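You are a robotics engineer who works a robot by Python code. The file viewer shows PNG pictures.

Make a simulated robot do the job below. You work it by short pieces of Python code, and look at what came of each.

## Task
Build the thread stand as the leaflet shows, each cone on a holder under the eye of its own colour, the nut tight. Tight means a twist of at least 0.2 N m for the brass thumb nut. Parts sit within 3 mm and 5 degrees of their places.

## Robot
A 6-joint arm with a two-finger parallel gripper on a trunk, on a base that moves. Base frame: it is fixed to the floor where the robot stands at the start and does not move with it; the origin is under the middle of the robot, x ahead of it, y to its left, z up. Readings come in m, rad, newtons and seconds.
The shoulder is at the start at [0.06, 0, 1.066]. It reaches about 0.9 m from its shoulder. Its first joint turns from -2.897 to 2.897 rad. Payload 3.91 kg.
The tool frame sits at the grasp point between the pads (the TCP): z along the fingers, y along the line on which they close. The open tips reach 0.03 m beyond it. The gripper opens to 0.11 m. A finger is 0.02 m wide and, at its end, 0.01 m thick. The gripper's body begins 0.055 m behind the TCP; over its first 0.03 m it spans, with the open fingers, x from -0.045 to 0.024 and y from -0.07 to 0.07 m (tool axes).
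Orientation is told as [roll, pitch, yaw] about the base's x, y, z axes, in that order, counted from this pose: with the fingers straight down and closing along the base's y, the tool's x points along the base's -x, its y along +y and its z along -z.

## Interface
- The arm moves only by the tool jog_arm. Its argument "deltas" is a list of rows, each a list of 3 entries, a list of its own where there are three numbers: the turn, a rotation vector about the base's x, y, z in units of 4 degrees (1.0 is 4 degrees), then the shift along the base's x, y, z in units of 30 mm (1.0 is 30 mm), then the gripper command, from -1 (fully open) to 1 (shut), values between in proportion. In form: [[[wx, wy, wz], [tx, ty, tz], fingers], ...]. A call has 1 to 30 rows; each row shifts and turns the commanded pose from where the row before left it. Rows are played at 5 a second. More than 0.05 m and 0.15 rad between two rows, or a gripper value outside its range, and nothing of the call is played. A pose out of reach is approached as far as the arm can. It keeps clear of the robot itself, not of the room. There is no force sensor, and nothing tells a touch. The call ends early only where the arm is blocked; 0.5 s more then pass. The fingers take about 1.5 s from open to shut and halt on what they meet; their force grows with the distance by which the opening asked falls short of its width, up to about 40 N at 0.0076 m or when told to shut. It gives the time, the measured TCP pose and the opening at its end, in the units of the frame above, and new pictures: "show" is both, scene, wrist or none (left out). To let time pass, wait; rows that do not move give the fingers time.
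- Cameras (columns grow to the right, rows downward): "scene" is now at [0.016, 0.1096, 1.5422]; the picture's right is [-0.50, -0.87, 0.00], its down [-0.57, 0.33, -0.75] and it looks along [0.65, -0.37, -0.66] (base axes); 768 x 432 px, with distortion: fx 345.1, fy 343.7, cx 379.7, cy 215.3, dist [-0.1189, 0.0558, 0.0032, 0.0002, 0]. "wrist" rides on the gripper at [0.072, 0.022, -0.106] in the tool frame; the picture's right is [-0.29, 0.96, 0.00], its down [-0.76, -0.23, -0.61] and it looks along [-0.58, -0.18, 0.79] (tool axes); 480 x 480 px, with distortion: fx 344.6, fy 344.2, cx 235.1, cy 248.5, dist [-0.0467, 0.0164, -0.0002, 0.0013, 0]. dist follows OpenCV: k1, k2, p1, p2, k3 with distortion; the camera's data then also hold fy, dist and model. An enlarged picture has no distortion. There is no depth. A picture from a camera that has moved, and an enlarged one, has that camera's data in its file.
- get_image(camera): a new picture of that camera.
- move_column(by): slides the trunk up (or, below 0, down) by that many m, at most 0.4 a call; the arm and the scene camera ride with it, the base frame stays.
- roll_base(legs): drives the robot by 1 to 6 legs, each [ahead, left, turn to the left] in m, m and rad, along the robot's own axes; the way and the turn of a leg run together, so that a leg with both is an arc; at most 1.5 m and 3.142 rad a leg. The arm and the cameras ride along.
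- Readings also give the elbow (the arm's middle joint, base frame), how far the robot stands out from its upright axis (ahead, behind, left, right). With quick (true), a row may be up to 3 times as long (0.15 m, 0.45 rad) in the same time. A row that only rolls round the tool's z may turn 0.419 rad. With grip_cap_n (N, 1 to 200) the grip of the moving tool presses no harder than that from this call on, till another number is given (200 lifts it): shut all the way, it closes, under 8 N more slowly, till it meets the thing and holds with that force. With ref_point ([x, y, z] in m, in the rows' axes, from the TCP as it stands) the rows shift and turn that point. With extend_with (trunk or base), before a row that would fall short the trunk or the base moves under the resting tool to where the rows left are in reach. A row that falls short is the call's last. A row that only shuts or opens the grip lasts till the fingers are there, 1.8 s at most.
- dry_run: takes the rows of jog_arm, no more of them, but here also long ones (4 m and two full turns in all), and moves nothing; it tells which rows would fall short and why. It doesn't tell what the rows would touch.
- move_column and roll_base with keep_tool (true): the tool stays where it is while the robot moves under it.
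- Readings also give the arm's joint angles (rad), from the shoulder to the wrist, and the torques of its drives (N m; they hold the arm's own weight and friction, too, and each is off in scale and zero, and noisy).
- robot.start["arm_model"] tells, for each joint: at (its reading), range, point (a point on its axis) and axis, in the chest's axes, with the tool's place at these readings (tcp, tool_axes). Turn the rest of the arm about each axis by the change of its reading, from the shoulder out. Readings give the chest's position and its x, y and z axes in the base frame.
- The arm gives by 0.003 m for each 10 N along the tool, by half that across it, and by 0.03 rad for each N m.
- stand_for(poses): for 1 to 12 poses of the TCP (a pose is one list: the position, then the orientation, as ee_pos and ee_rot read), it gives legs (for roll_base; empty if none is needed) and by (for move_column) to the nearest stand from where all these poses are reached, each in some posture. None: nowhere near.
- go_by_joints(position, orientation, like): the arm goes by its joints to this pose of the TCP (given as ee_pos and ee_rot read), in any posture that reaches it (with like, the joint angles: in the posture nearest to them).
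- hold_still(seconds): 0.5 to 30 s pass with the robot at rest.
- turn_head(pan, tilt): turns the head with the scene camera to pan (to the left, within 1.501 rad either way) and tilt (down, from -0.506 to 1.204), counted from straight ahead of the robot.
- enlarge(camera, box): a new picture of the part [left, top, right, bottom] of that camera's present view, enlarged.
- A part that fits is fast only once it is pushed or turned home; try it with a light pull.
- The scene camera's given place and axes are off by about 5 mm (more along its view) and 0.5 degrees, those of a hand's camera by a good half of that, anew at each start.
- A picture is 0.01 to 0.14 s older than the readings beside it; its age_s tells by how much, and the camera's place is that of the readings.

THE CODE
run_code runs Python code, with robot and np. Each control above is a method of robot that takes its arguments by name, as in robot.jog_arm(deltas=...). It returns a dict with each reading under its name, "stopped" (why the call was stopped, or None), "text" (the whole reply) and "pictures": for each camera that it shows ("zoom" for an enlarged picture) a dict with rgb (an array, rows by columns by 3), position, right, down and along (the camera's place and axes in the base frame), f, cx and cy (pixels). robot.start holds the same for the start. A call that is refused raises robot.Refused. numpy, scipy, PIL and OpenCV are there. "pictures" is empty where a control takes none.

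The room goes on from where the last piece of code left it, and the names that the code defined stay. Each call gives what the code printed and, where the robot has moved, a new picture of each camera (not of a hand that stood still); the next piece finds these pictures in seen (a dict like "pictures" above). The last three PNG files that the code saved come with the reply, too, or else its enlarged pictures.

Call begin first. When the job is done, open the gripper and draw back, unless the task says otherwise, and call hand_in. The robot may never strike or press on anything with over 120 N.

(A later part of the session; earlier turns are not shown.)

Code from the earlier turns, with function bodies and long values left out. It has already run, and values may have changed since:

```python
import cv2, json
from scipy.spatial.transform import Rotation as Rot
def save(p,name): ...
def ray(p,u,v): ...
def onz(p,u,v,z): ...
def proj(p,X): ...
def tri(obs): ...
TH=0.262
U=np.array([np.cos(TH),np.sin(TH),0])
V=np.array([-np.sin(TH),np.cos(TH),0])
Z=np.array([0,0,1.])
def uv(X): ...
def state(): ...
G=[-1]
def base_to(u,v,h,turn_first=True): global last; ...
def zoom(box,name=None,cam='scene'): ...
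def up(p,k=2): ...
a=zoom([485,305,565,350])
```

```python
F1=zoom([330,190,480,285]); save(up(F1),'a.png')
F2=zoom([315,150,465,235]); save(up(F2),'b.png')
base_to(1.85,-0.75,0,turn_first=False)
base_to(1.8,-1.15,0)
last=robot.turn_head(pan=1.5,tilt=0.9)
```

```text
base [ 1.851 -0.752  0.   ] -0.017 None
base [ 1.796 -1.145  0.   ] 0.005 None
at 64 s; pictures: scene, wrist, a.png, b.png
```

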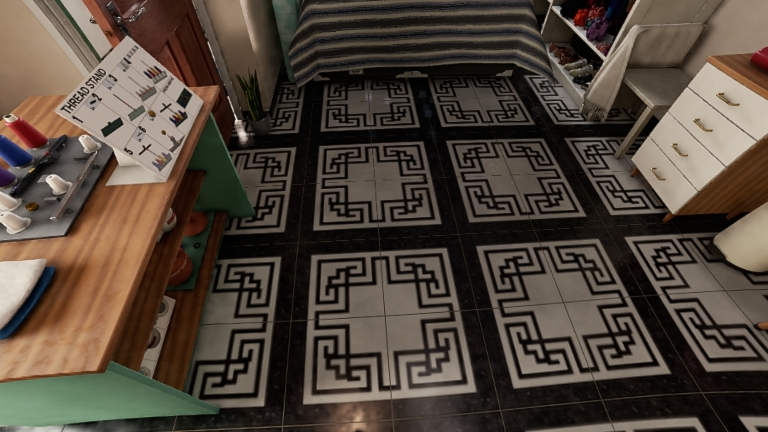

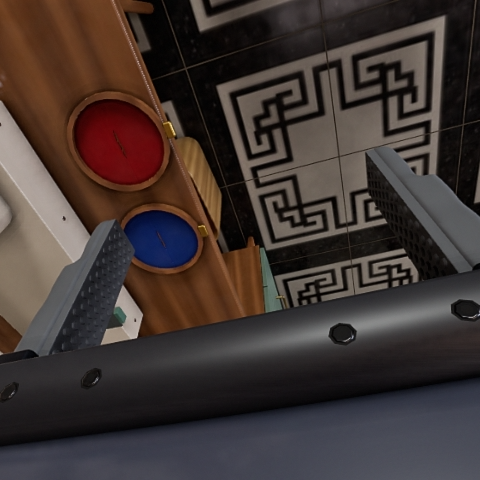

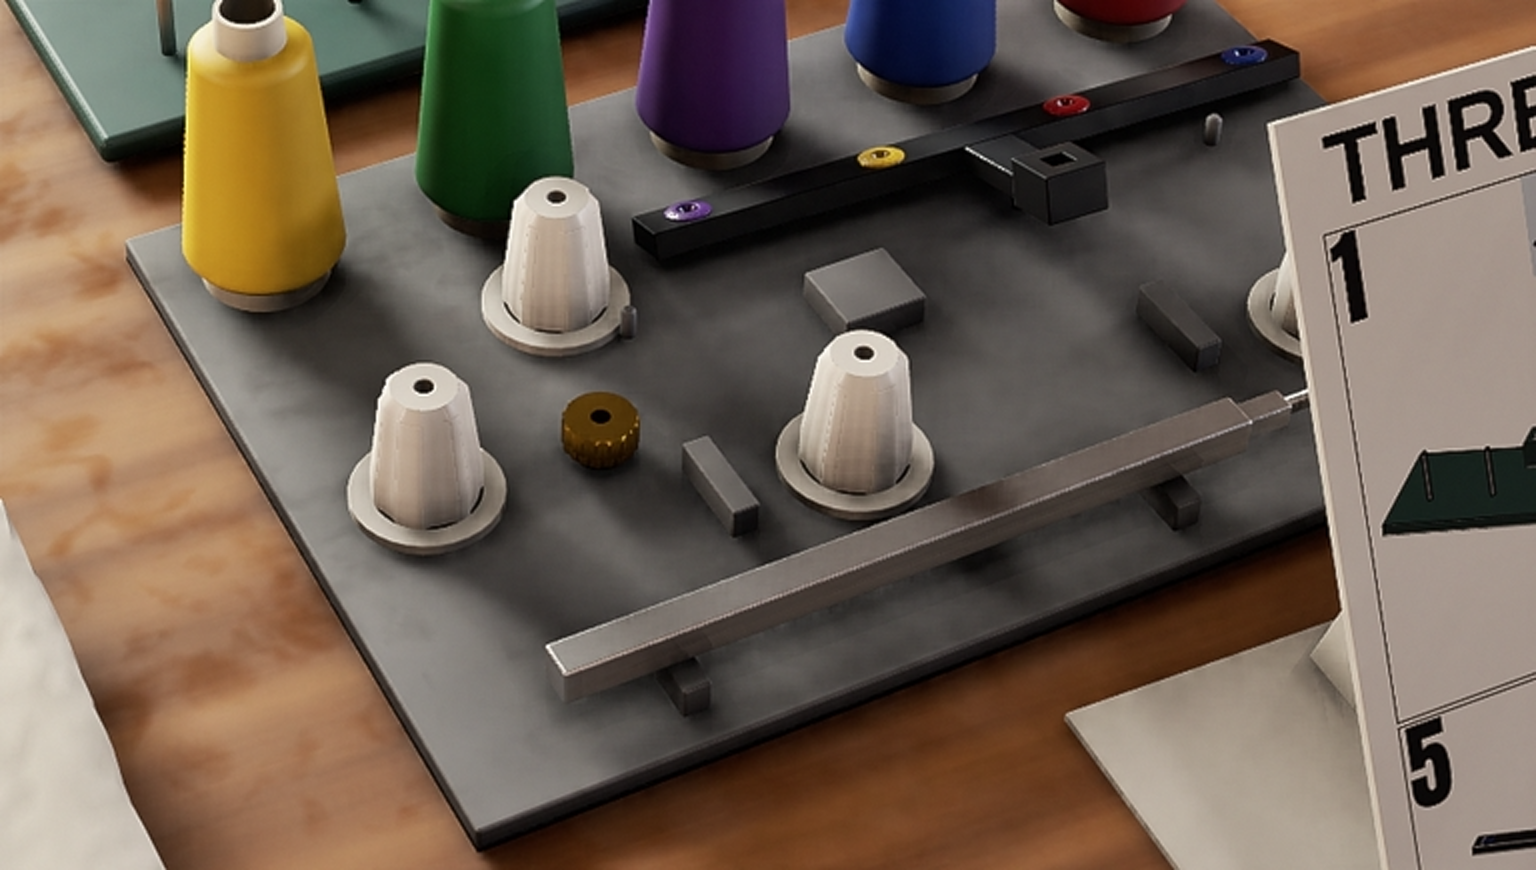

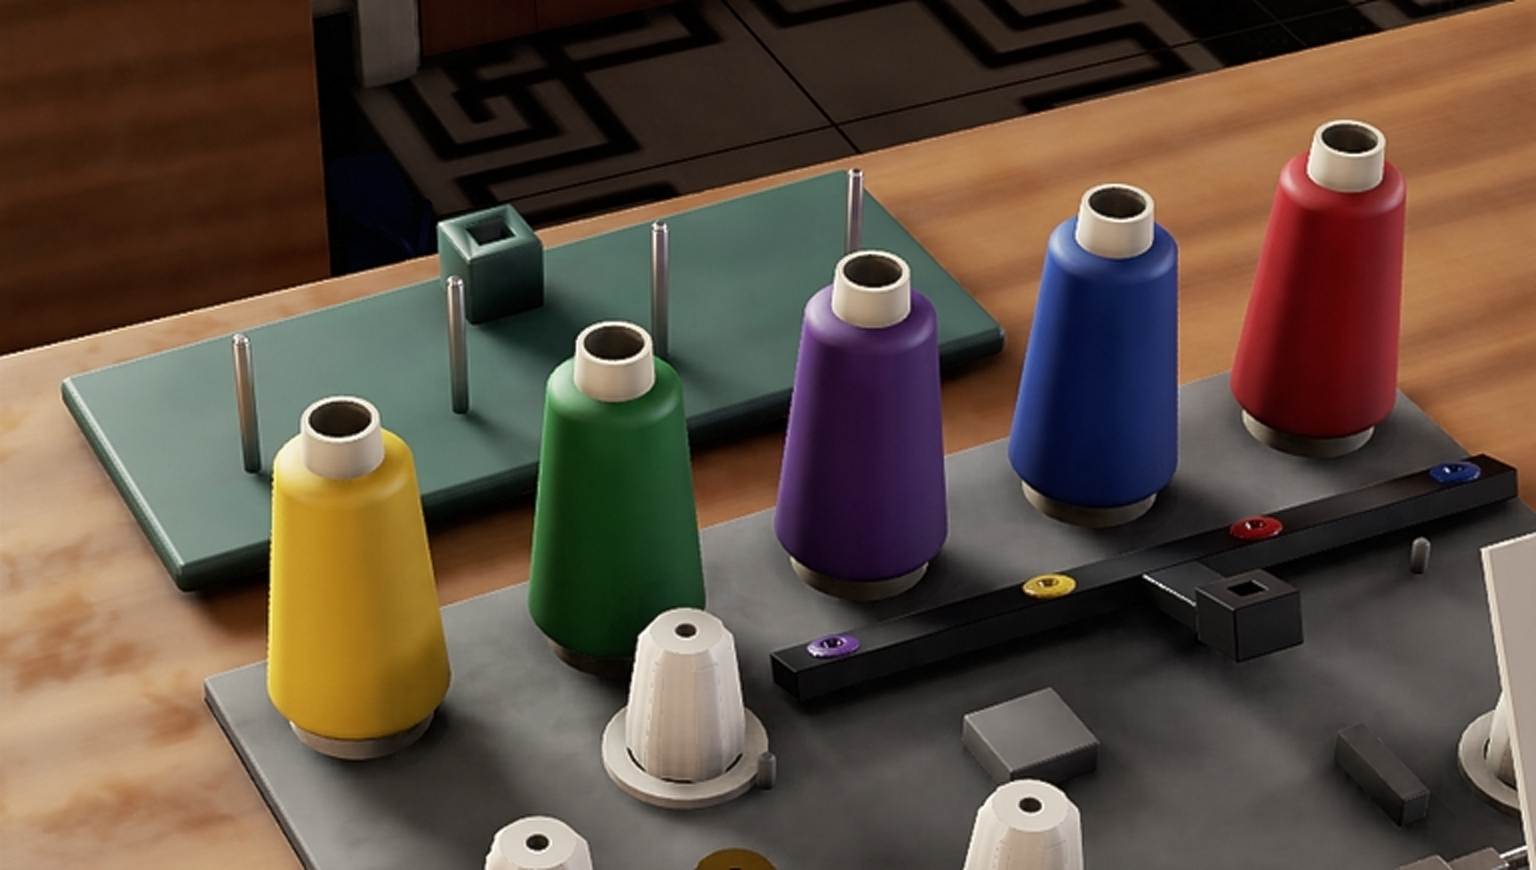

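```python
base_to(0.7,-1.15,0)
last=robot.turn_head(pan=1.5,tilt=0.62)
p=last['pictures']['scene']
c=proj(p,[0.68*U-0.2*V+0.86*Z])[0];print(c)
F3=zoom([c[0]-100,c[1]-60,c[0]+100,c[1]+52]); save(up(F3),'a.png')
base_to(-0.02,-1.12,0)
last=robot.turn_head(pan=1.3,tilt=0.9)
```

```text
base [ 0.681 -1.149  0.   ] -0.005 None
[378.50652515 268.09875264]
base [-0.028 -1.124  0.   ] 0.008 None
at 76 s; pictures: scene, wrist, a.png
```

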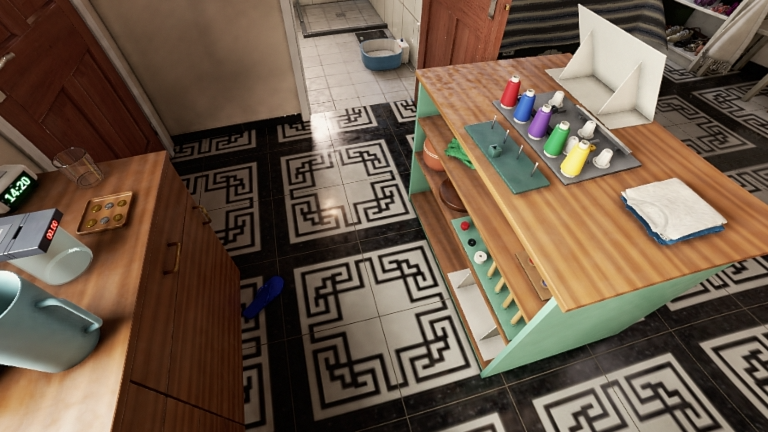

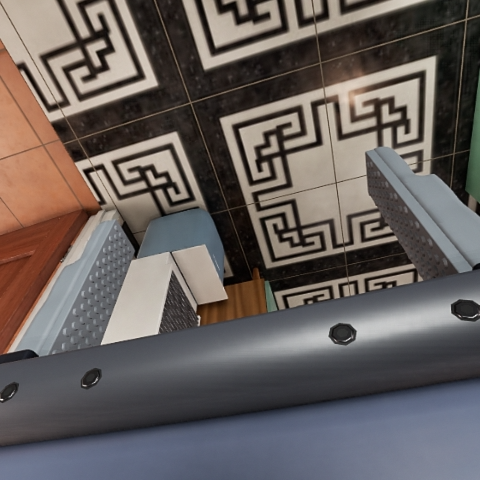

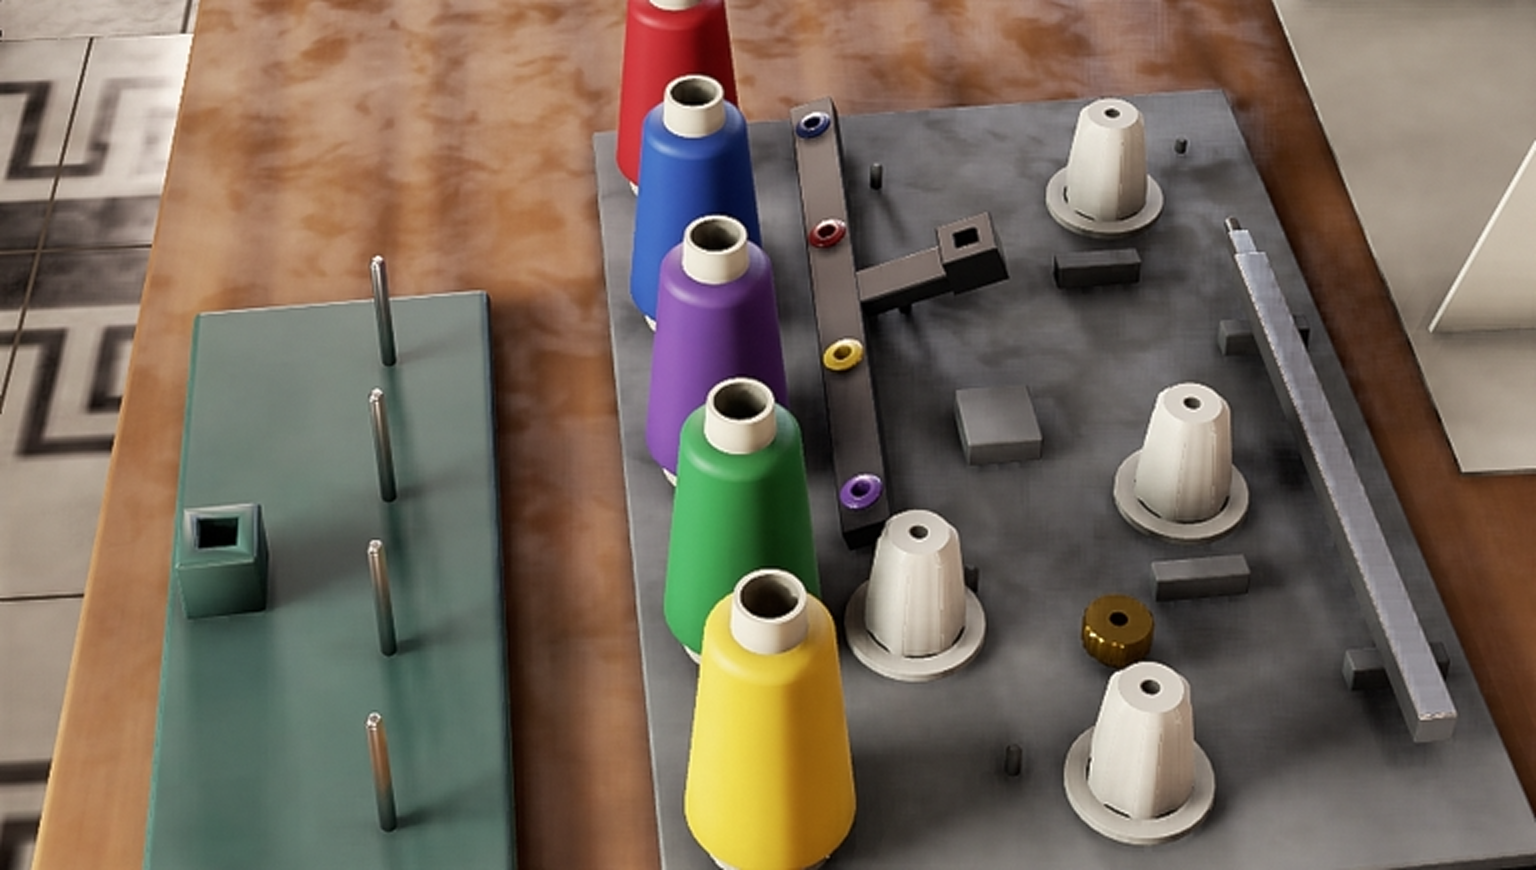

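```python
p=seen['scene']
for u,v in [(280,280),(247,318),(283,290)]: print(uv(onz(p,u,v,0.02)).round(3))
for u,v in [(566,311),(417,70)]: print('table',uv(onz(p,u,v,0.82)).round(3))
for u,v in [(483,377),(409,196)]: print('foot',uv(onz(p,u,v,0.0)).round(3))
base_to(0.02,-0.7,0)
```

```text
[-0.338 -0.006  0.02 ]
[-0.506 -0.166  0.02 ]
[-0.329 -0.064  0.02 ]
table [ 0.403 -0.722  0.82 ]
table [0.42  0.343 0.82 ]
foot [ 0.438 -0.678  0.   ]
foot [0.449 0.372 0.   ]
base [ 0.022 -0.688  0.   ] -0.005 None
at 79 s; pictures: scene, wrist
```

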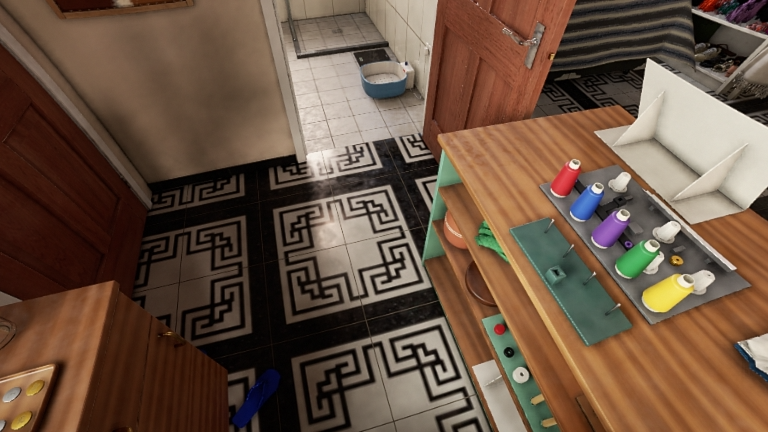

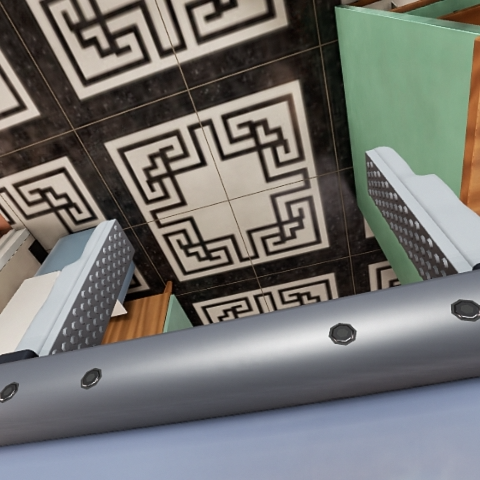

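```python
base_to(0.05,-0.27,0)
print(last['text'])
last=robot.turn_head(pan=-0.05,tilt=0.85)
```

```text
base [ 0.049 -0.273  0.   ] 0.004 None
clock: 82.2
ee_pos: [0.5356, -0.4261, 1.0922]
ee_rot: [-0.002, 0.0, 0.268]
width: 0.1101
joint angles: [0.75, 0.335, 0.0, 1.513, 0.0, 1.293, -0.75]
joint torques: [-1.79, -11.6, -0.22, -7.6, 0.01, 0.03, -0.09]
elbow: [0.2575, -0.2758, 1.4183]
trunk travel left (down, up): [-0.504, 0.086]
robot x, y, heading: [0.1178, -0.2509, 0.266]
stands out: [0.412, 0.296, 0.296, 0.348]
chest position: [0.1184, -0.2522, 1.0633]
chest axes: [[0.9652, 0.2616, -0.0003], [-0.2616, 0.9652, 0.0004], [0.0004, -0.0003, 1.0]]
head pan, tilt: [1.302, 0.899]
at 84 s; pictures: scene, wrist
```

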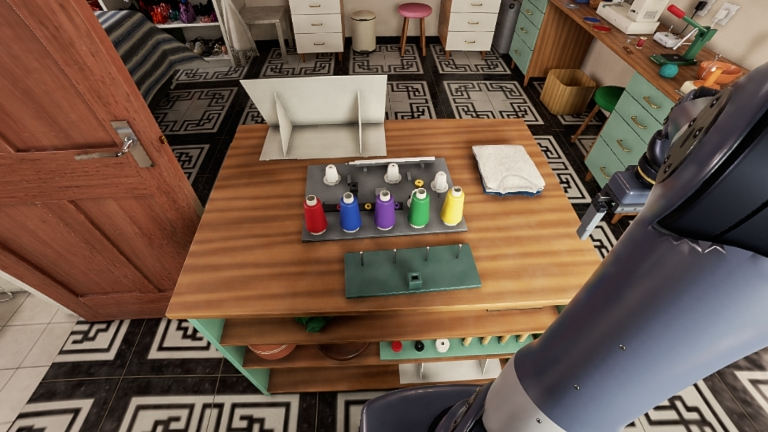

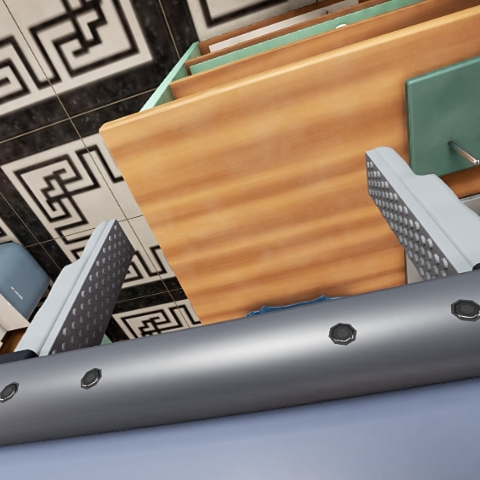

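```python
print({k:v for k,v in last.items() if k not in('pictures','text')})
A1=zoom([335,230,490,305]); save(up(A1),'a.png')
A2=zoom([295,150,475,245]); save(up(A2),'b.png')
print({k:v for k,v in A1.items() if k!='rgb'},A1['rgb'].shape)
```

```text
{'stopped': None, 'clock': 84.1, 'ee_pos': [0.5356, -0.4258, 1.0923], 'ee_rot': [-0.002, 0.0, 0.268], 'width': 0.1101, 'joint angles': [0.75, 0.335, 0.0, 1.513, 0.0, 1.293, -0.75], 'joint torques': [-2.02, -12.14, -0.22, -7.17, -0.04, 0.0, -0.05], 'elbow': [0.2575, -0.2758, 1.4183], 'trunk travel left (down, up)': [-0.504, 0.086], 'robot x, y, heading': [0.1178, -0.251, 0.266], 'stands out': [0.412, 0.296, 0.296, 0.347], 'chest position': [0.1184, -0.252, 1.0633], 'chest axes': [[0.9652, 0.2616, -0.0003], [-0.2616, 0.9652, 0.0001], [0.0003, 0.0, 1.0]], 'head pan, tilt': [-0.049, 0.85]}
{'position': array([ 0.0992, -0.1027,  1.5298]), 'right': array([ 2.149e-01, -9.766e-01, -1.000e-04]), 'down': array([-0.7336, -0.1613, -0.6602]), 'along': array([ 0.6447,  0.1419, -0.7511]), 'f': 1685.0, 'cx': 220.1, 'cy': -41.9, 'age_s': 0.018} (435, 768, 3)
at 84 s; pictures: a.png, b.png
```

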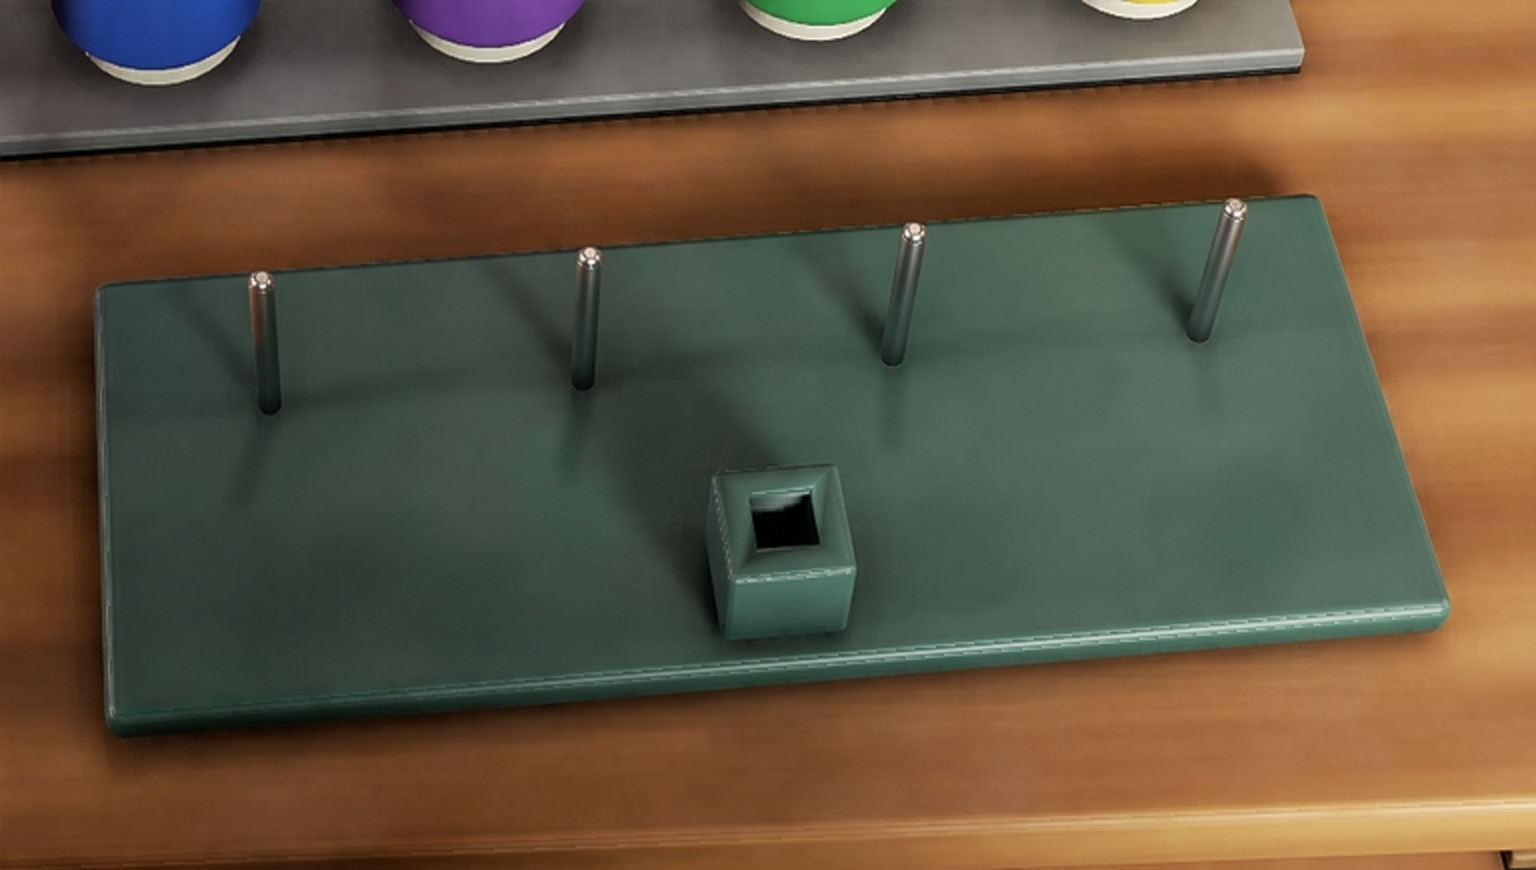

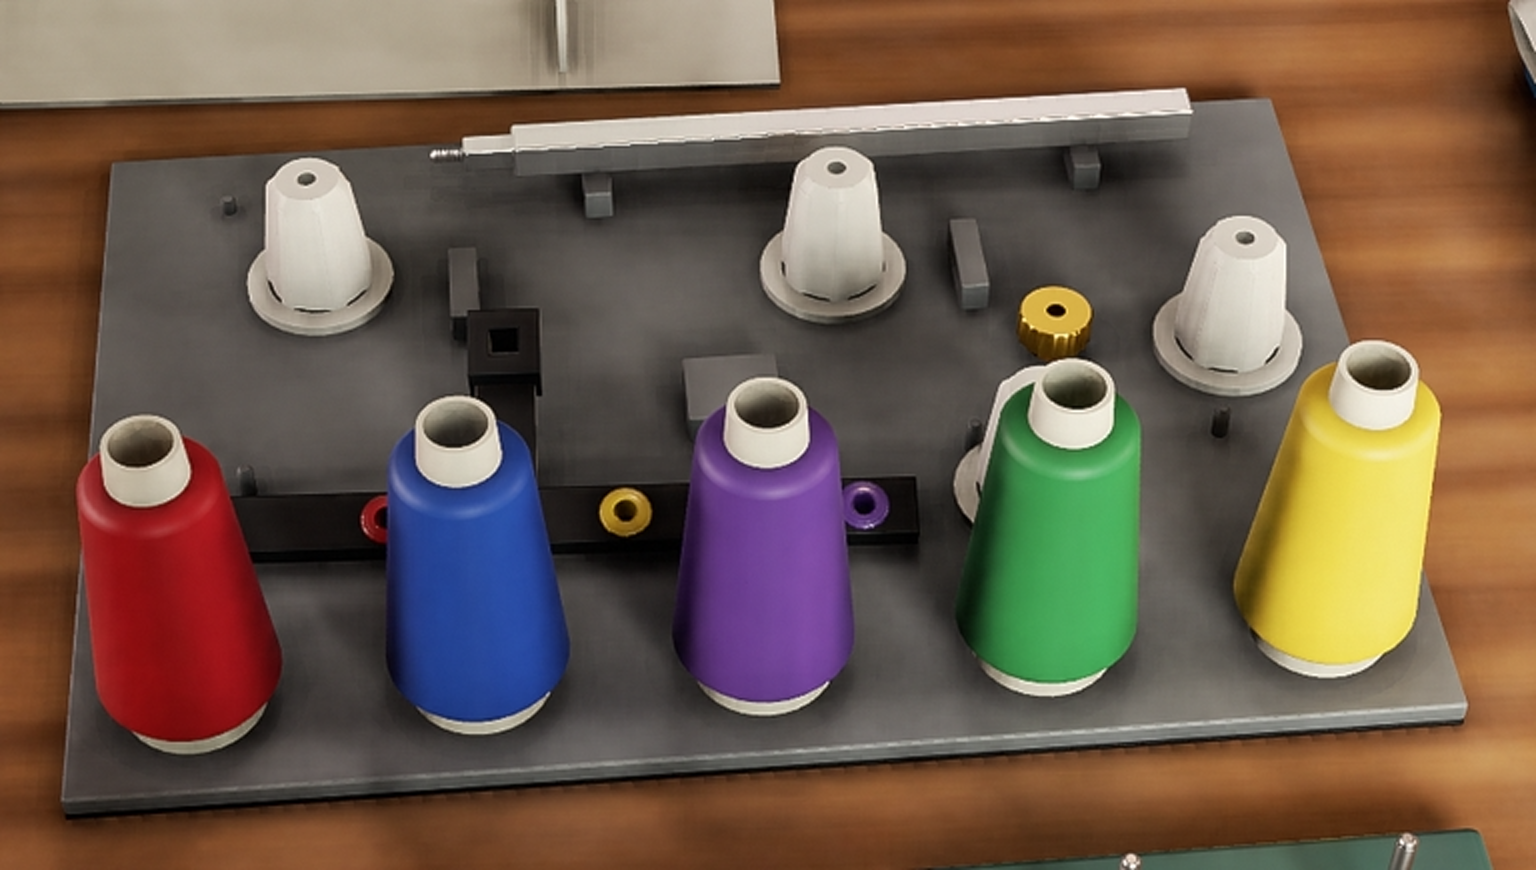

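```python
from scipy.optimize import least_squares
def h(x,y,k=2): return ((x+.5)/k-.5,(y+.5)/k-.5)
views={'A1':A1,'A2':A2,'F1':F1,'F2':F2,'F3':F3}
grp={'A1':0,'A2':0,'F1':1,'F2':1,'F3':2}
O={
'P1':{'A1':(261,279),'F3':(377,260),'F2':(854,172)},
'P2':{'A1':(589,255),'F3':(376,393),'F2':(660,224)},
'P3':{'A1':(913,231),'F3':(375,544),'F2':(456,280)},
'P4':{'A1':(1235,207),'F3':(374,717),'F2':(241,338)},
'B1':{'A1':(269,405),'F3':(389,360)},'B2':{'A1':(583,381),'F3':(389,496)},
'B3':{'A1':(892,357),'F3':(389,650),'F2':(460,408)},'B4':{'A1':(1199,333),'F3':(388,824),'F2':(252,468)},
'sock':{'A1':(784,518),'F3':(218,531),'F2':(491,229)},
'H1':{'A2':(306,178),'F3':(1111,113)},'H2':{'A2':(836,168),'F3':(1191,402),'F1':(863,352),'F2':(1029,805)},
'H3':{'A2':(1245,238),'F3':(1150,686),'F1':(423,386),'F2':(537,842)},'H4':{'F3':(917,532),'F1':(555,197),'F2':(685,630)},
'nut':{'A2':(1056,310),'F3':(1118,618),'F1':(599,416)},
'Cr':{'A2':(141,441),'F2':(1350,137)},'Cb':{'A2':(455,421),'F2':(1116,201),'F3':(693,92)},'Cp':{'A2':(767,403),'F2':(872,269),'F3':(715,233)},
'Cg':{'A2':(1074,383),'F2':(614,340),'F3':(740,400)},'Cy':{'A2':(1378,365),'F2':(341,416),'F3':(770,594)},
'Ey':{'A2':(625,511),'F1':(881,155),'F2':(1049,585),'F3':(843,354)},'Ep':{'A2':(865,504),'F2':(833,645),'F3':(861,490)},
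'Er':{'F2':(1256,526),'F3':(826,232)},'Eb':{'F2':(1455,470),'F3':(812,123)},
'hub':{'A2':(504,341),'F2':(1249,588),'F3':(965,237)},
'postF':{'A2':(1186,89),'F3':(1455,713),'F1':(565,672)},'postN':{'A2':(1192,110),'F3':(1421,717),'F1':(546,646)},
'shF':{'A2':(512,126),'F3':(1264,252),'F1':(1250,420)},'shN':{'A2':(514,149),'F3':(1236,254),'F1':(1228,398)},
'stud':{'A2':(431,156),'F3':(1231,220)},
'trayNR':{'A2':(1466,703),'F1':(126,243),'F2':(204,681)},'trayFL':{'A2':(112,163),'F3':(1222,90)},'trayNL':{'A2':(62,800),'F3':(594,132)},'trayFR':{'A2':(1270,99),'F1':(477,831)},
}
def adj(p,d):
    q=dict(p);R=Rot.from_rotvec(d[3:]).as_matrix()
    q['position']=p['position']+d[:3]
    for k in('right','down','along'): q[k]=R@p[k]
    return q
names=list(O)
X0=np.array([tri([(views[v],*h(*uvp)) for v,uvp in O[n].items()])[0] for n in names])
def res(x):
    D=x[:18].reshape(3,6);X=x[18:].reshape(-1,3);out=[]
    vv={v:adj(views[v],D[grp[v]]) for v in views}
    for i,n in enumerate(names):
        for v,uvp in O[n].items(): out+=list((proj(vv[v],X[i])[0]-h(*uvp))/0.7)
    out+=list((D[:,:3]/0.006).ravel())+list((D[:,3:]/0.008).ravel())
    return np.array(out)
s=least_squares(res,np.r_[np.zeros(18),X0.ravel()],x_scale=0.001)
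print(np.sqrt(np.mean(s.fun**2)),s.x[:18].reshape(3,6).round(4))
M0={n:x for n,x in zip(names,s.x[18:].reshape(-1,3))}
for n in names: print(n,uv(M0[n]).round(4))
```

```text
0.29665746247373 [[ 0.0004  0.0021 -0.0001  0.0016  0.0026  0.0016]
 [ 0.0001 -0.0021 -0.0011  0.0024 -0.0028  0.0025]
 [-0.0005  0.      0.0012 -0.0029 -0.0011  0.002 ]]
P1 [ 0.5272 -0.0995  0.8805]
P2 [ 0.5308 -0.1766  0.8803]
P3 [ 0.5345 -0.2538  0.8798]
P4 [ 0.5382 -0.3314  0.8796]
B1 [ 0.5272 -0.0991  0.8269]
B2 [ 0.531  -0.1768  0.8264]
B3 [ 0.5347 -0.2543  0.8262]
B4 [ 0.5384 -0.3319  0.826 ]
sock [ 0.4732 -0.2181  0.8545]
H1 [ 0.8395 -0.012   0.8719]
H2 [ 0.8376 -0.1945  0.8709]
H3 [ 0.7961 -0.3295  0.8705]
H4 [ 0.7264 -0.2532  0.8704]
nut [ 0.7988 -0.2689  0.8371]
Cr [0.6526 0.0184 0.9366]
Cb [ 0.6561 -0.071   0.9365]
Cp [ 0.6599 -0.1602  0.9363]
Cg [ 0.6638 -0.2496  0.9361]
Cy [ 0.6677 -0.3388  0.9358]
Ey [ 0.7129 -0.1178  0.8352]
Ep [ 0.7126 -0.1957  0.8352]
Er [ 0.7128 -0.0401  0.8353]
Eb [0.7132 0.0374 0.8359]
hub [ 0.7672 -0.0792  0.8615]
postF [ 0.9043 -0.3284  0.8466]
postN [ 0.8924 -0.3291  0.8464]
shF [ 0.8938 -0.0812  0.8473]
shN [ 0.8817 -0.0817  0.8469]
stud [ 0.8869 -0.0512  0.8404]
trayNR [ 0.6331 -0.3797  0.8198]
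trayFL [0.9109 0.0692 0.821 ]
trayNL [0.6135 0.0564 0.8218]
trayFR [ 0.929  -0.3673  0.8203]
at 84 s; pictures: none, as the robot has not moved
```

```python
R0=np.diag([-1.,1,-1]); RW=np.stack([U,V,Z],1)
def W(u,v=None,z=None):
    a=np.array(u,float) if v is None else np.array([u,v,z],float)
    return a@RW.T
def R_of(rpy): return Rot.from_euler('xyz',rpy).as_matrix()@R0
def rpy_of(R): return Rot.from_matrix(R@R0).as_euler('xyz')
def rv(a): return Rot.from_rotvec(np.array(a,float)).as_matrix()
def ori(yaw=0,pitch=0,roll=0):
    # room frame, degrees; pitch>0: fingers point to the tool's -x side (wrist leans to the camera side)
    return rv(Z*(TH+np.radians(yaw)))@rv([0,-np.radians(pitch),0])@rv([np.radians(roll),0,0])@R0
AM=robot.start['arm_model']; JI=[0,1,3,4,5,6]
def fk(q,chest):
    cp,cR=chest; R=np.eye(3);t=np.zeros(3);pts=[];axs=[]
    for i in JI:
        a=np.array(AM['axis'][i]);a=a/np.linalg.norm(a);p=np.array(AM['point'][i])
        pts.append(cp+cR@(R@p+t));axs.append(cR@R@a)
        Ri=rv(a*(q[i]-AM['at'][i])); t=t+R@(p-Ri@p); R=R@Ri
    return cp+cR@(R@np.array(AM['tcp'])+t), cR@R@np.array(AM['tool_axes']).T, np.array(pts),np.array(axs)
def chest_of(r): return np.array(r['chest position']),np.array(r['chest axes']).T
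def ik(P,R,q0,chest,n=40):
    q=np.array(q0,float)
    for it in range(n):
        p,Rq,pts,axs=fk(q,chest)
        e=np.r_[P-p,0.3*Rot.from_matrix(R@Rq.T).as_rotvec()]
        if np.linalg.norm(e)<1e-5: break
        J=np.r_[np.cross(axs,p-pts).T,0.3*axs.T]
        d=J.T@np.linalg.solve(J@J.T+1e-5*np.eye(6),e); d*=min(1,0.3/np.abs(d).max())
        q[JI]+=d
    return q,np.linalg.norm(e)
def meas(r=None):
    r=r or last; return np.array(r['ee_pos']),R_of(r['ee_rot'])
cmd=list(meas())
def rows_to(P,R,P0,R0_,step=0.03,astep=0.12,g=None):
    dP=P-P0; w=Rot.from_matrix(R@R0_.T).as_rotvec()
    n=max(1,int(np.ceil(np.linalg.norm(dP)/step-1e-9)),int(np.ceil(np.linalg.norm(w)/astep-1e-9)))
    return [[list(map(float,w/n/np.radians(4))),list(map(float,dP/n/0.03)),float(G[0] if g is None else g)] for i in range(n)]
def play(rows,**kw):
    global last
    for i in range(0,len(rows),30):
        last=robot.jog_arm(deltas=rows[i:i+30],**kw)
        if last['stopped']: 
            print('STOPPED',last['stopped']); cmd[:]=meas(); return False
    return True
def rep(tag=''):
    p,R=meas()
    print(tag,'tcp',uv(p).round(4),'err mm',(uv(p-cmd[0])*1e3).round(1),'rot err mrad',(uv(Rot.from_matrix(R@cmd[1].T).as_rotvec())*1e3).round(0),'w',last['width'],'q',last['joint angles'],'tq',last['joint torques'],'chest z',last['chest position'][2])
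def go(P=None,R=None,step=0.03,astep=0.12,quiet=False,**kw):
    P=cmd[0] if P is None else np.array(P,float); R=cmd[1] if R is None else R
    rows=rows_to(P,R,cmd[0],cmd[1],step,astep); cmd[:]=[P.copy(),R.copy()]
    ok=play(rows,**kw)
    if not quiet: rep()
    return ok
p,R,pts,axs=fk(last['joint angles'],chest_of(last)); print(p,last['ee_pos'],rpy_of(R))
w=seen['wrist']; P,R=meas(); print(R.T@(w['position']-P),R.T@w['right'],R.T@w['down'],R.T@w['along'])
go(W(0.52,-0.30,1.05),ori(0))
```

```text
[ 0.53542743 -0.42581928  1.09126407] [0.5356, -0.4258, 1.0923] [-0.00039709 -0.00031242  0.26484346]
[ 0.073283    0.02219516 -0.1051446 ] [-0.29391581  0.95589086 -0.00211178] [-0.75912498 -0.23487447 -0.60703147] [-0.58080145 -0.17677663  0.79455514]
 tcp [ 0.5194 -0.2974  1.0508] err mm [-0.6  2.6  0.8] rot err mrad [-2. -0.  6.] w 0.1101 q [0.065, 0.391, 0.0, 1.571, 0.0, 1.18, -0.065] tq [-1.33, -12.92, -0.17, -6.6, -0.02, 0.0, -0.11] chest z 1.0644
at 87 s; pictures: scene, wrist
```

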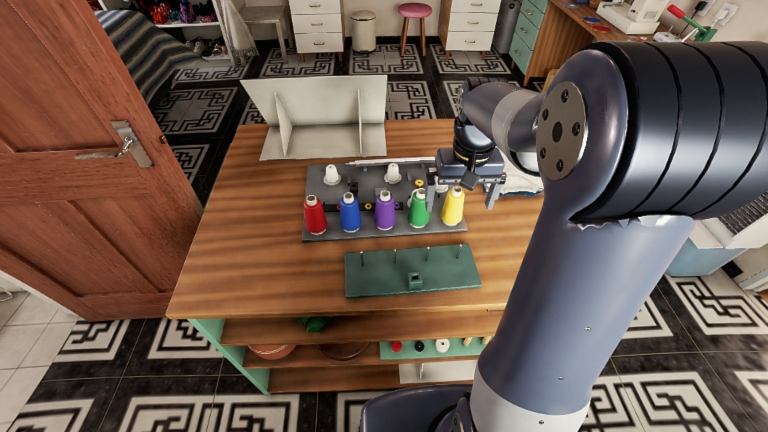

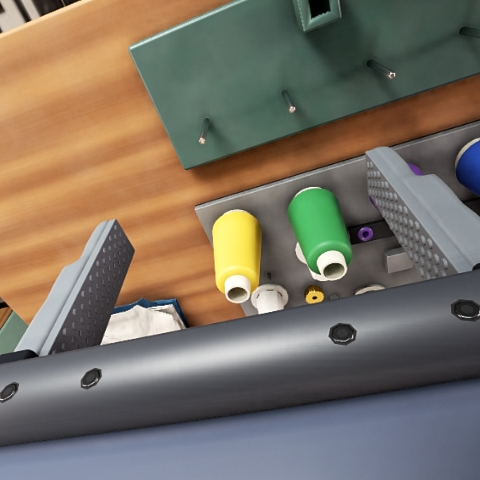

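```python
SH=[]
def camtool(r,w):
    P,R=meas(r); p,Rf,_,_=fk(r['joint angles'],chest_of(r))
    C=np.stack([w['right'],w['down'],w['along']],1)
    return (R.T@(w['position']-P)*1e3).round(1),(Rot.from_matrix(R.T@C).as_rotvec()*1e3).round(1),(Rf.T@(w['position']-p)*1e3).round(1),(Rot.from_matrix(Rf.T@C).as_rotvec()*1e3).round(1)
def shot(box=None,cam='wrist'):
    if box is None: r=robot.get_image(camera=cam); p=r['pictures'][cam]
    else: r=robot.enlarge(camera=cam,box=[int(b) for b in box]); p=r['pictures']['zoom']
    p=dict(p); p['cam']=cam; p['r']={k:v for k,v in last.items() if k not in('pictures','text')}; p['cmd']=[cmd[0].copy(),cmd[1].copy()]
    SH.append(p); p['id']=len(SH)-1
    return p
r=robot.get_image(camera='wrist'); print(r.keys()); print(camtool(last,r['pictures']['wrist']))
for P,R in [(W(0.50,-0.22,1.0),ori(0)),(W(0.50,-0.22,1.0),ori(0)),(W(0.50,-0.20,0.98),ori(60)),(W(0.50,-0.22,0.98),ori(-60))]:
    go(P,R); w=shot(); print(camtool(last,w))
save(np.hstack([s['rgb'] for s in SH[1:]]),'a.png')
s=zoom([340,100,540,260]); save(up(s),'b.png')
```

```text
dict_keys(['stopped', 'text', 'taken', 'pictures'])
(array([  72.6,   21.1, -106.9]), array([-450.6, -605.1, 1793.4]), array([  71.7,   22.4, -106.1]), array([-451. , -605.9, 1789.7]))
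 tcp [ 0.4987 -0.2209  1.0014] err mm [-1.3 -0.9  1.4] rot err mrad [-0.  3.  1.] w 0.1101 q [-0.133, 0.426, 0.0, 1.698, -0.002, 1.019, 0.134] tq [-2.32, -12.34, -0.08, -6.38, 0.07, -0.09, -0.1] chest z 1.0644
(array([  72.2,   22.5, -104.9]), array([-451.3, -609.8, 1786.3]), array([  71.9,   21.7, -105.3]), array([-451.4, -607.1, 1789.3]))
 tcp [ 0.4989 -0.221   1.0015] err mm [-1.1 -1.   1.5] rot err mrad [1. 1. 3.] w 0.1101 q [-0.131, 0.426, 0.0, 1.698, 0.0, 1.019, 0.131] tq [-1.29, -12.51, -0.22, -6.21, 0.03, -0.1, -0.11] chest z 1.0644
(array([  72. ,   21.8, -105.7]), array([-449.4, -607.1, 1790.4]), array([  71.8,   21.4, -106. ]), array([-451.5, -605.9, 1790.9]))
 tcp [ 0.4983 -0.2014  0.9812] err mm [-1.7 -1.4  1.2] rot err mrad [-3.  7.  2.] w 0.1101 q [-0.182, 0.471, 0.0, 1.709, 0.0, 0.969, -0.864] tq [-2.43, -13.43, -0.13, -5.72, -0.12, -0.18, -0.01] chest z 1.0644
(array([  71.3,   22. , -105.2]), array([-449.2, -607.8, 1790.5]), array([  71.8,   21.1, -105.9]), array([-448.6, -608.1, 1790.2]))
 tcp [ 0.4994 -0.2195  0.9804] err mm [-0.6  0.5  0.4] rot err mrad [-3.  1. -9.] w 0.1101 q [-0.131, 0.463, 0.0, 1.717, -0.003, 0.963, 1.19] tq [-2.05, -12.73, 0.19, -5.23, -0.07, -0.17, -0.12] chest z 1.0644
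(array([  71.2,   21. , -106.3]), array([-448. , -606. , 1786.6]), array([  72.7,   21.6, -105.1]), array([-448.1, -605.6, 1788.4]))
at 95 s; pictures: scene, wrist, a.png, b.png
```

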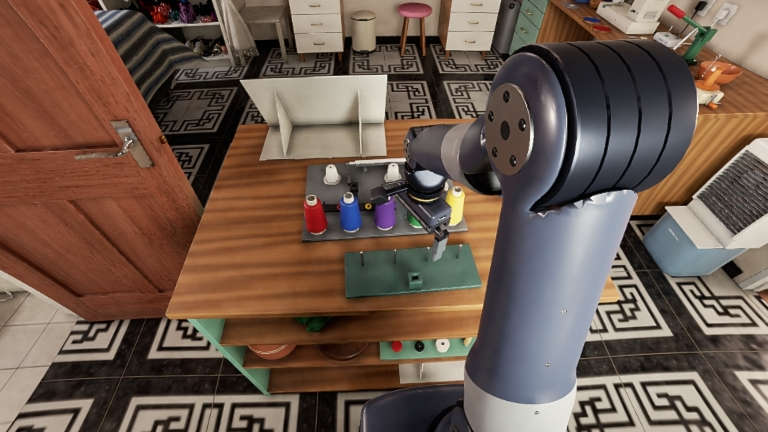

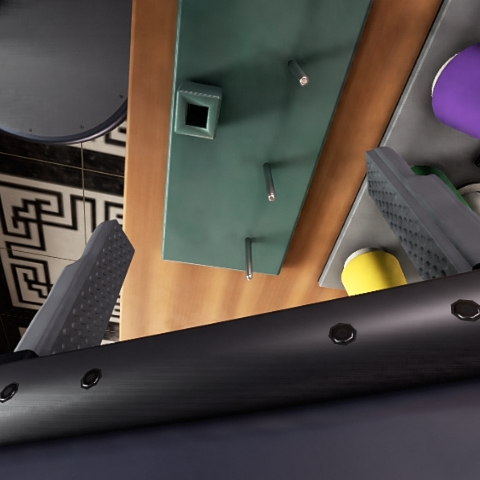

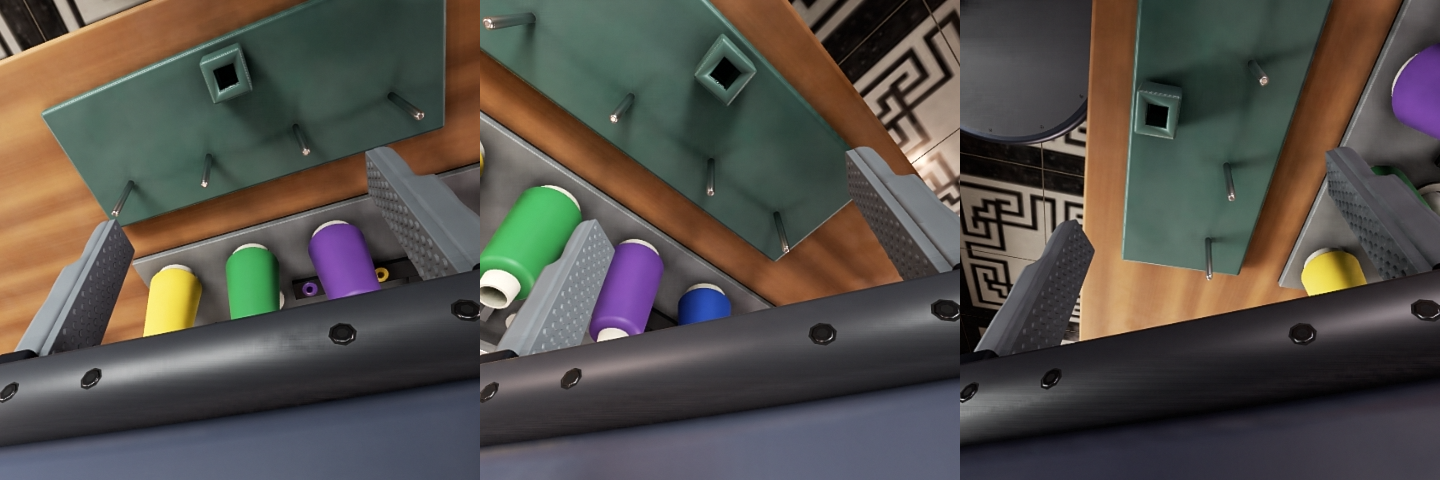

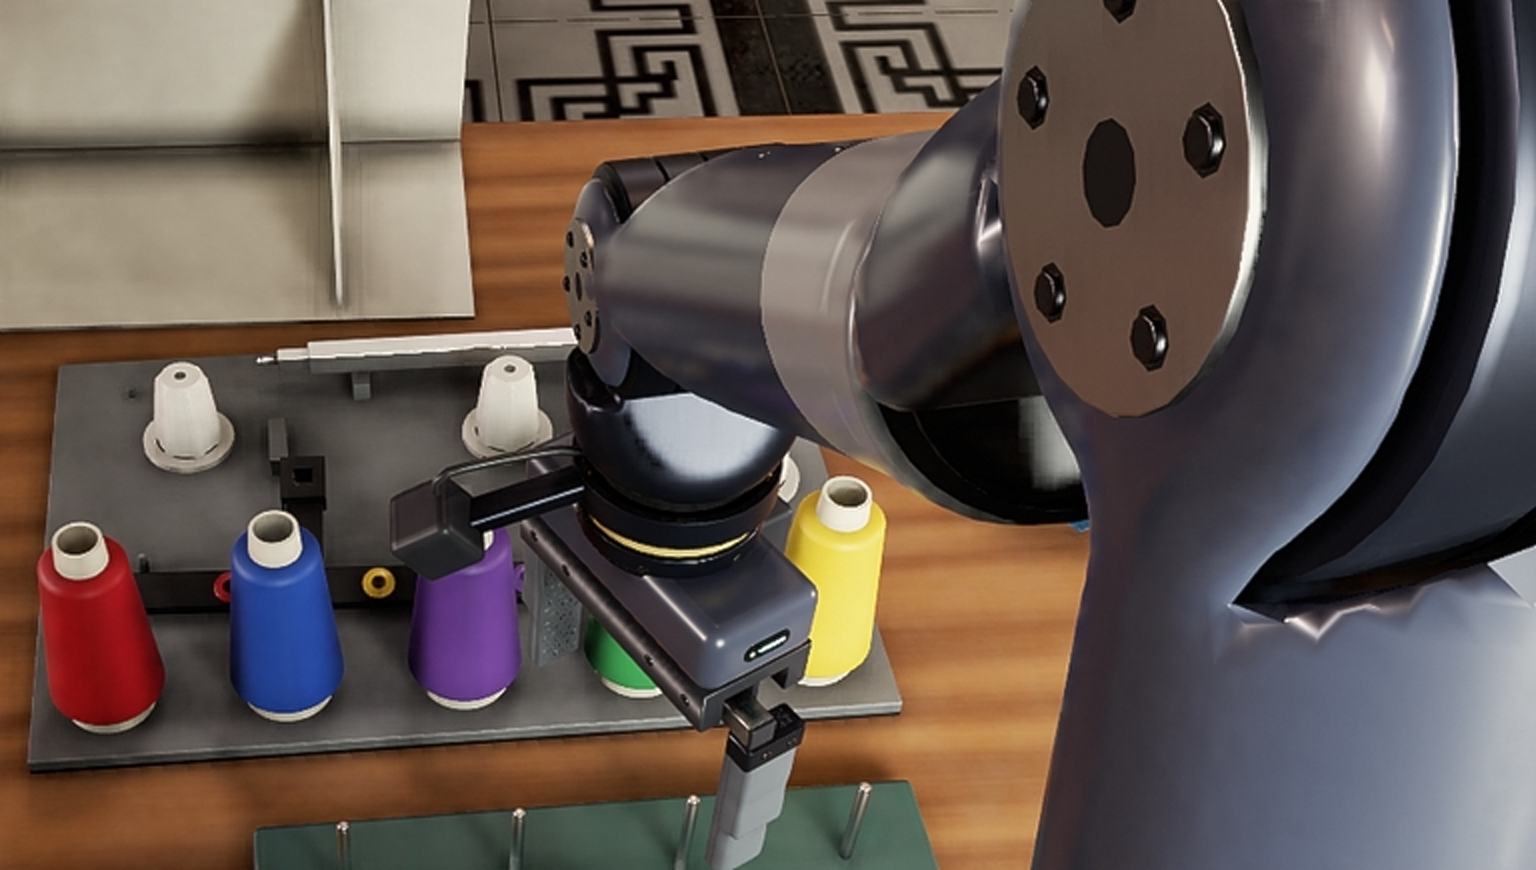

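```python
from scipy.ndimage import map_coordinates, gaussian_filter, gaussian_filter1d
def rays(p,px):
    px=np.array(px,float); fy=p.get('fy',p['f'])
    if p.get('dist') is not None:
        K=np.array([[p['f'],0,p['cx']],[0,fy,p['cy']],[0,0,1]])
        n=cv2.undistortPointsIter(px[:,None],K,np.array(p['dist'],float),None,None,(3,100,1e-9))[:,0]
    else: n=np.c_[(px[:,0]-p['cx'])/p['f'],(px[:,1]-p['cy'])/fy]
    d=p['along']+n[:,:1]*p['right']+n[:,1:]*p['down']
    return d/np.linalg.norm(d,axis=1,keepdims=True)
def basis(n):
    n=n/np.linalg.norm(n); a=np.cross(n,[1,0,0] if abs(n[0])<.9 else [0,1,0]);a/=np.linalg.norm(a);return a,np.cross(n,a)
def gray(p,ch=None):
    a=p['rgb'].astype(float); return gaussian_filter(a.mean(2) if ch is None else a@np.array(ch,float),0.8)
def fit_circle(p,X,r,pol=1,search=0.004,n=Z,ch=None,N=60):
    g=gray(p,ch); a,b=basis(n); X=np.array(X,float)
    th=np.arange(N)*2*np.pi/N; D=np.cos(th)[:,None]*a+np.sin(th)[:,None]*b
    gy,gx=np.gradient(g)
    # coarse: ring score over a grid of centres
    st=min(0.0004,r/8); offs=np.arange(-search,search+1e-9,st); best=None
    ring=proj(p,X+r*D); c0=proj(p,X)[0]; nr=proj(p,X+1.1*r*D)-ring; nr/=np.linalg.norm(nr,axis=1,keepdims=True)
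    OO=np.array([(i,j) for i in offs for j in offs]); sh=proj(p,X+OO[:,:1]*a+OO[:,1:]*b)-c0
    pts=ring[None]+sh[:,None]
    gg=pol*(map_coordinates(gx,[pts[...,1],pts[...,0]],order=1)*nr[:,0]+map_coordinates(gy,[pts[...,1],pts[...,0]],order=1)*nr[:,1])
    sc=(np.sign(gg)*np.sqrt(np.abs(gg))).mean(1); k=sc.argmax(); C=X+OO[k,0]*a+OO[k,1]*b; rr=r
    for s in (0.0009,0.0005):
        ts=np.linspace(-s,s,41); P3=C+(rr+ts)[None,:,None]*D[:,None]
        px=proj(p,P3.reshape(-1,3)); I=map_coordinates(g,[px[:,1],px[:,0]],order=3,mode='nearest').reshape(N,-1)
        dI=pol*gaussian_filter1d(I,1.5,axis=1,order=1,mode='nearest'); j=dI.argmax(1); wgt=dI.max(1)
        ok=(j>1)&(j<39)&(wgt>0.15*np.median(wgt))
        if ok.sum()<10: return None
        t=ts[j]; A=np.c_[np.cos(th),np.sin(th),np.ones(N)]
        f=least_squares(lambda x:(A@x-t*1e3)[ok],np.zeros(3),loss='cauchy',f_scale=0.08); x=f.x*1e-3
        C=C+x[0]*a+x[1]*b; rr+=x[2]
    return dict(C=C,r=rr,px=proj(p,C)[0],inl=float((np.abs(f.fun)<0.15).sum()/N),ring=proj(p,C+rr*D),sc=sc[k])
def wvis(px):
    u,v=px
    if not(25<u<455 and 25<v): return False
    if v>355-0.19*u-20: return False
    if u>345 and v>125: return False
    if u<155 and v>200: return False
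    return True
def zoom_at(X,size,full,cam='wrist'):
    c=proj(full,X)[0]; d=(np.array(X)-full['position'])@full['along']; hw=max(size*full['f']/d/2,40 if cam=='wrist' else 64)
    Wd,Hd=(480,480) if cam=='wrist' else (768,432); hh=hw*Hd/Wd
    l=np.clip(c[0]-hw,0,Wd-2*hw);t=np.clip(c[1]-hh,0,Hd-2*hh)
    return shot([l,t,l+2*hw,t+2*hh],cam)
RAD={**{k:0.0088 for k in('Cr','Cb','Cp','Cg','Cy')},**{k:0.0033 for k in('H1','H2','H3','H4')},'nut':0.003}
OBS=[]; thumbs=[]
def observe(names):
    full=shot()
    for n in names:
        if not wvis(proj(full,M0[n])[0]): continue
        z=zoom_at(M0[n],0.04,full); f=fit_circle(z,M0[n],RAD[n],search=0.007)
        if f is None: continue
        OBS.append((n,z['id'],f['px'],f['r'],f['inl']))
        im=z['rgb'].copy()
        for q in f['ring'][::3]: cv2.circle(im,(int(round(q[0])),int(round(q[1]))),2,(255,0,255),-1)
        cv2.putText(im,f"{len(OBS)-1} {n} {f['r']*1e3:.1f} {f['inl']:.2f}",(5,40),0,1.2,(0,255,255),3)
        thumbs.append(cv2.resize(im,(240,240),interpolation=cv2.INTER_AREA))
def sheet(th,name,cols=6):
    th=list(th)
    while len(th)%cols: th.append(np.zeros_like(th[0]))
    save(np.vstack([np.hstack(th[i:i+cols]) for i in range(0,len(th),cols)]),name)
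go(W(0.50,-0.22,1.03),ori(-60))
for P,R in [(W(0.66,-0.24,1.02),ori(-60)),(W(0.70,-0.2,1.02),ori(0)),(W(0.70,-0.2,1.02),ori(70)),(W(0.66,-0.2,1.02),ori(140))]:
    go(P,R); observe(RAD)
sheet(thumbs,'a.png')
```

```text
tcp [ 0.4992 -0.2221  1.0307] err mm [-0.8 -2.1  0.7] rot err mrad [-2.  2. -3.] w 0.1101 q [-0.129, 0.38, 0.0, 1.656, -0.003, 1.108, 1.185] tq [-2.0, -11.98, -0.12, -6.43, -0.04, -0.12, -0.02] chest z 1.0644
 tcp [ 0.6592 -0.2409  1.0205] err mm [-0.8 -0.9  0.5] rot err mrad [-2.  5. -5.] w 0.1101 q [-0.056, 0.782, 0.0, 1.054, -0.002, 1.309, 1.112] tq [-1.53, -18.86, -0.01, -7.48, -0.14, -0.16, -0.11] chest z 1.0644
 tcp [ 0.6994 -0.2011  1.0204] err mm [-0.6 -1.1  0.4] rot err mrad [-1.  1.  0.] w 0.1101 q [-0.12, 0.906, 0.0, 0.836, 0.0, 1.4, 0.122] tq [-1.79, -20.77, -0.12, -7.59, -0.18, 0.03, -0.05] chest z 1.0644
 tcp [ 0.6994 -0.2009  1.0198] err mm [-0.6 -0.9 -0.2] rot err mrad [-3. -1. -3.] w 0.1101 q [-0.119, 0.904, 0.0, 0.84, -0.002, 1.396, -1.098] tq [-1.87, -20.51, -0.07, -7.65, -0.14, 0.05, -0.11] chest z 1.0644
 tcp [ 0.6601 -0.2012  1.0199] err mm [ 0.1 -1.2 -0.1] rot err mrad [-3.  5. -3.] w 0.1101 q [-0.129, 0.792, 0.0, 1.038, -0.002, 1.314, -2.306] tq [-1.52, -19.38, -0.19, -6.89, -0.08, -0.18, -0.06] chest z 1.0644
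at 105 s; pictures: scene, wrist, a.png
```

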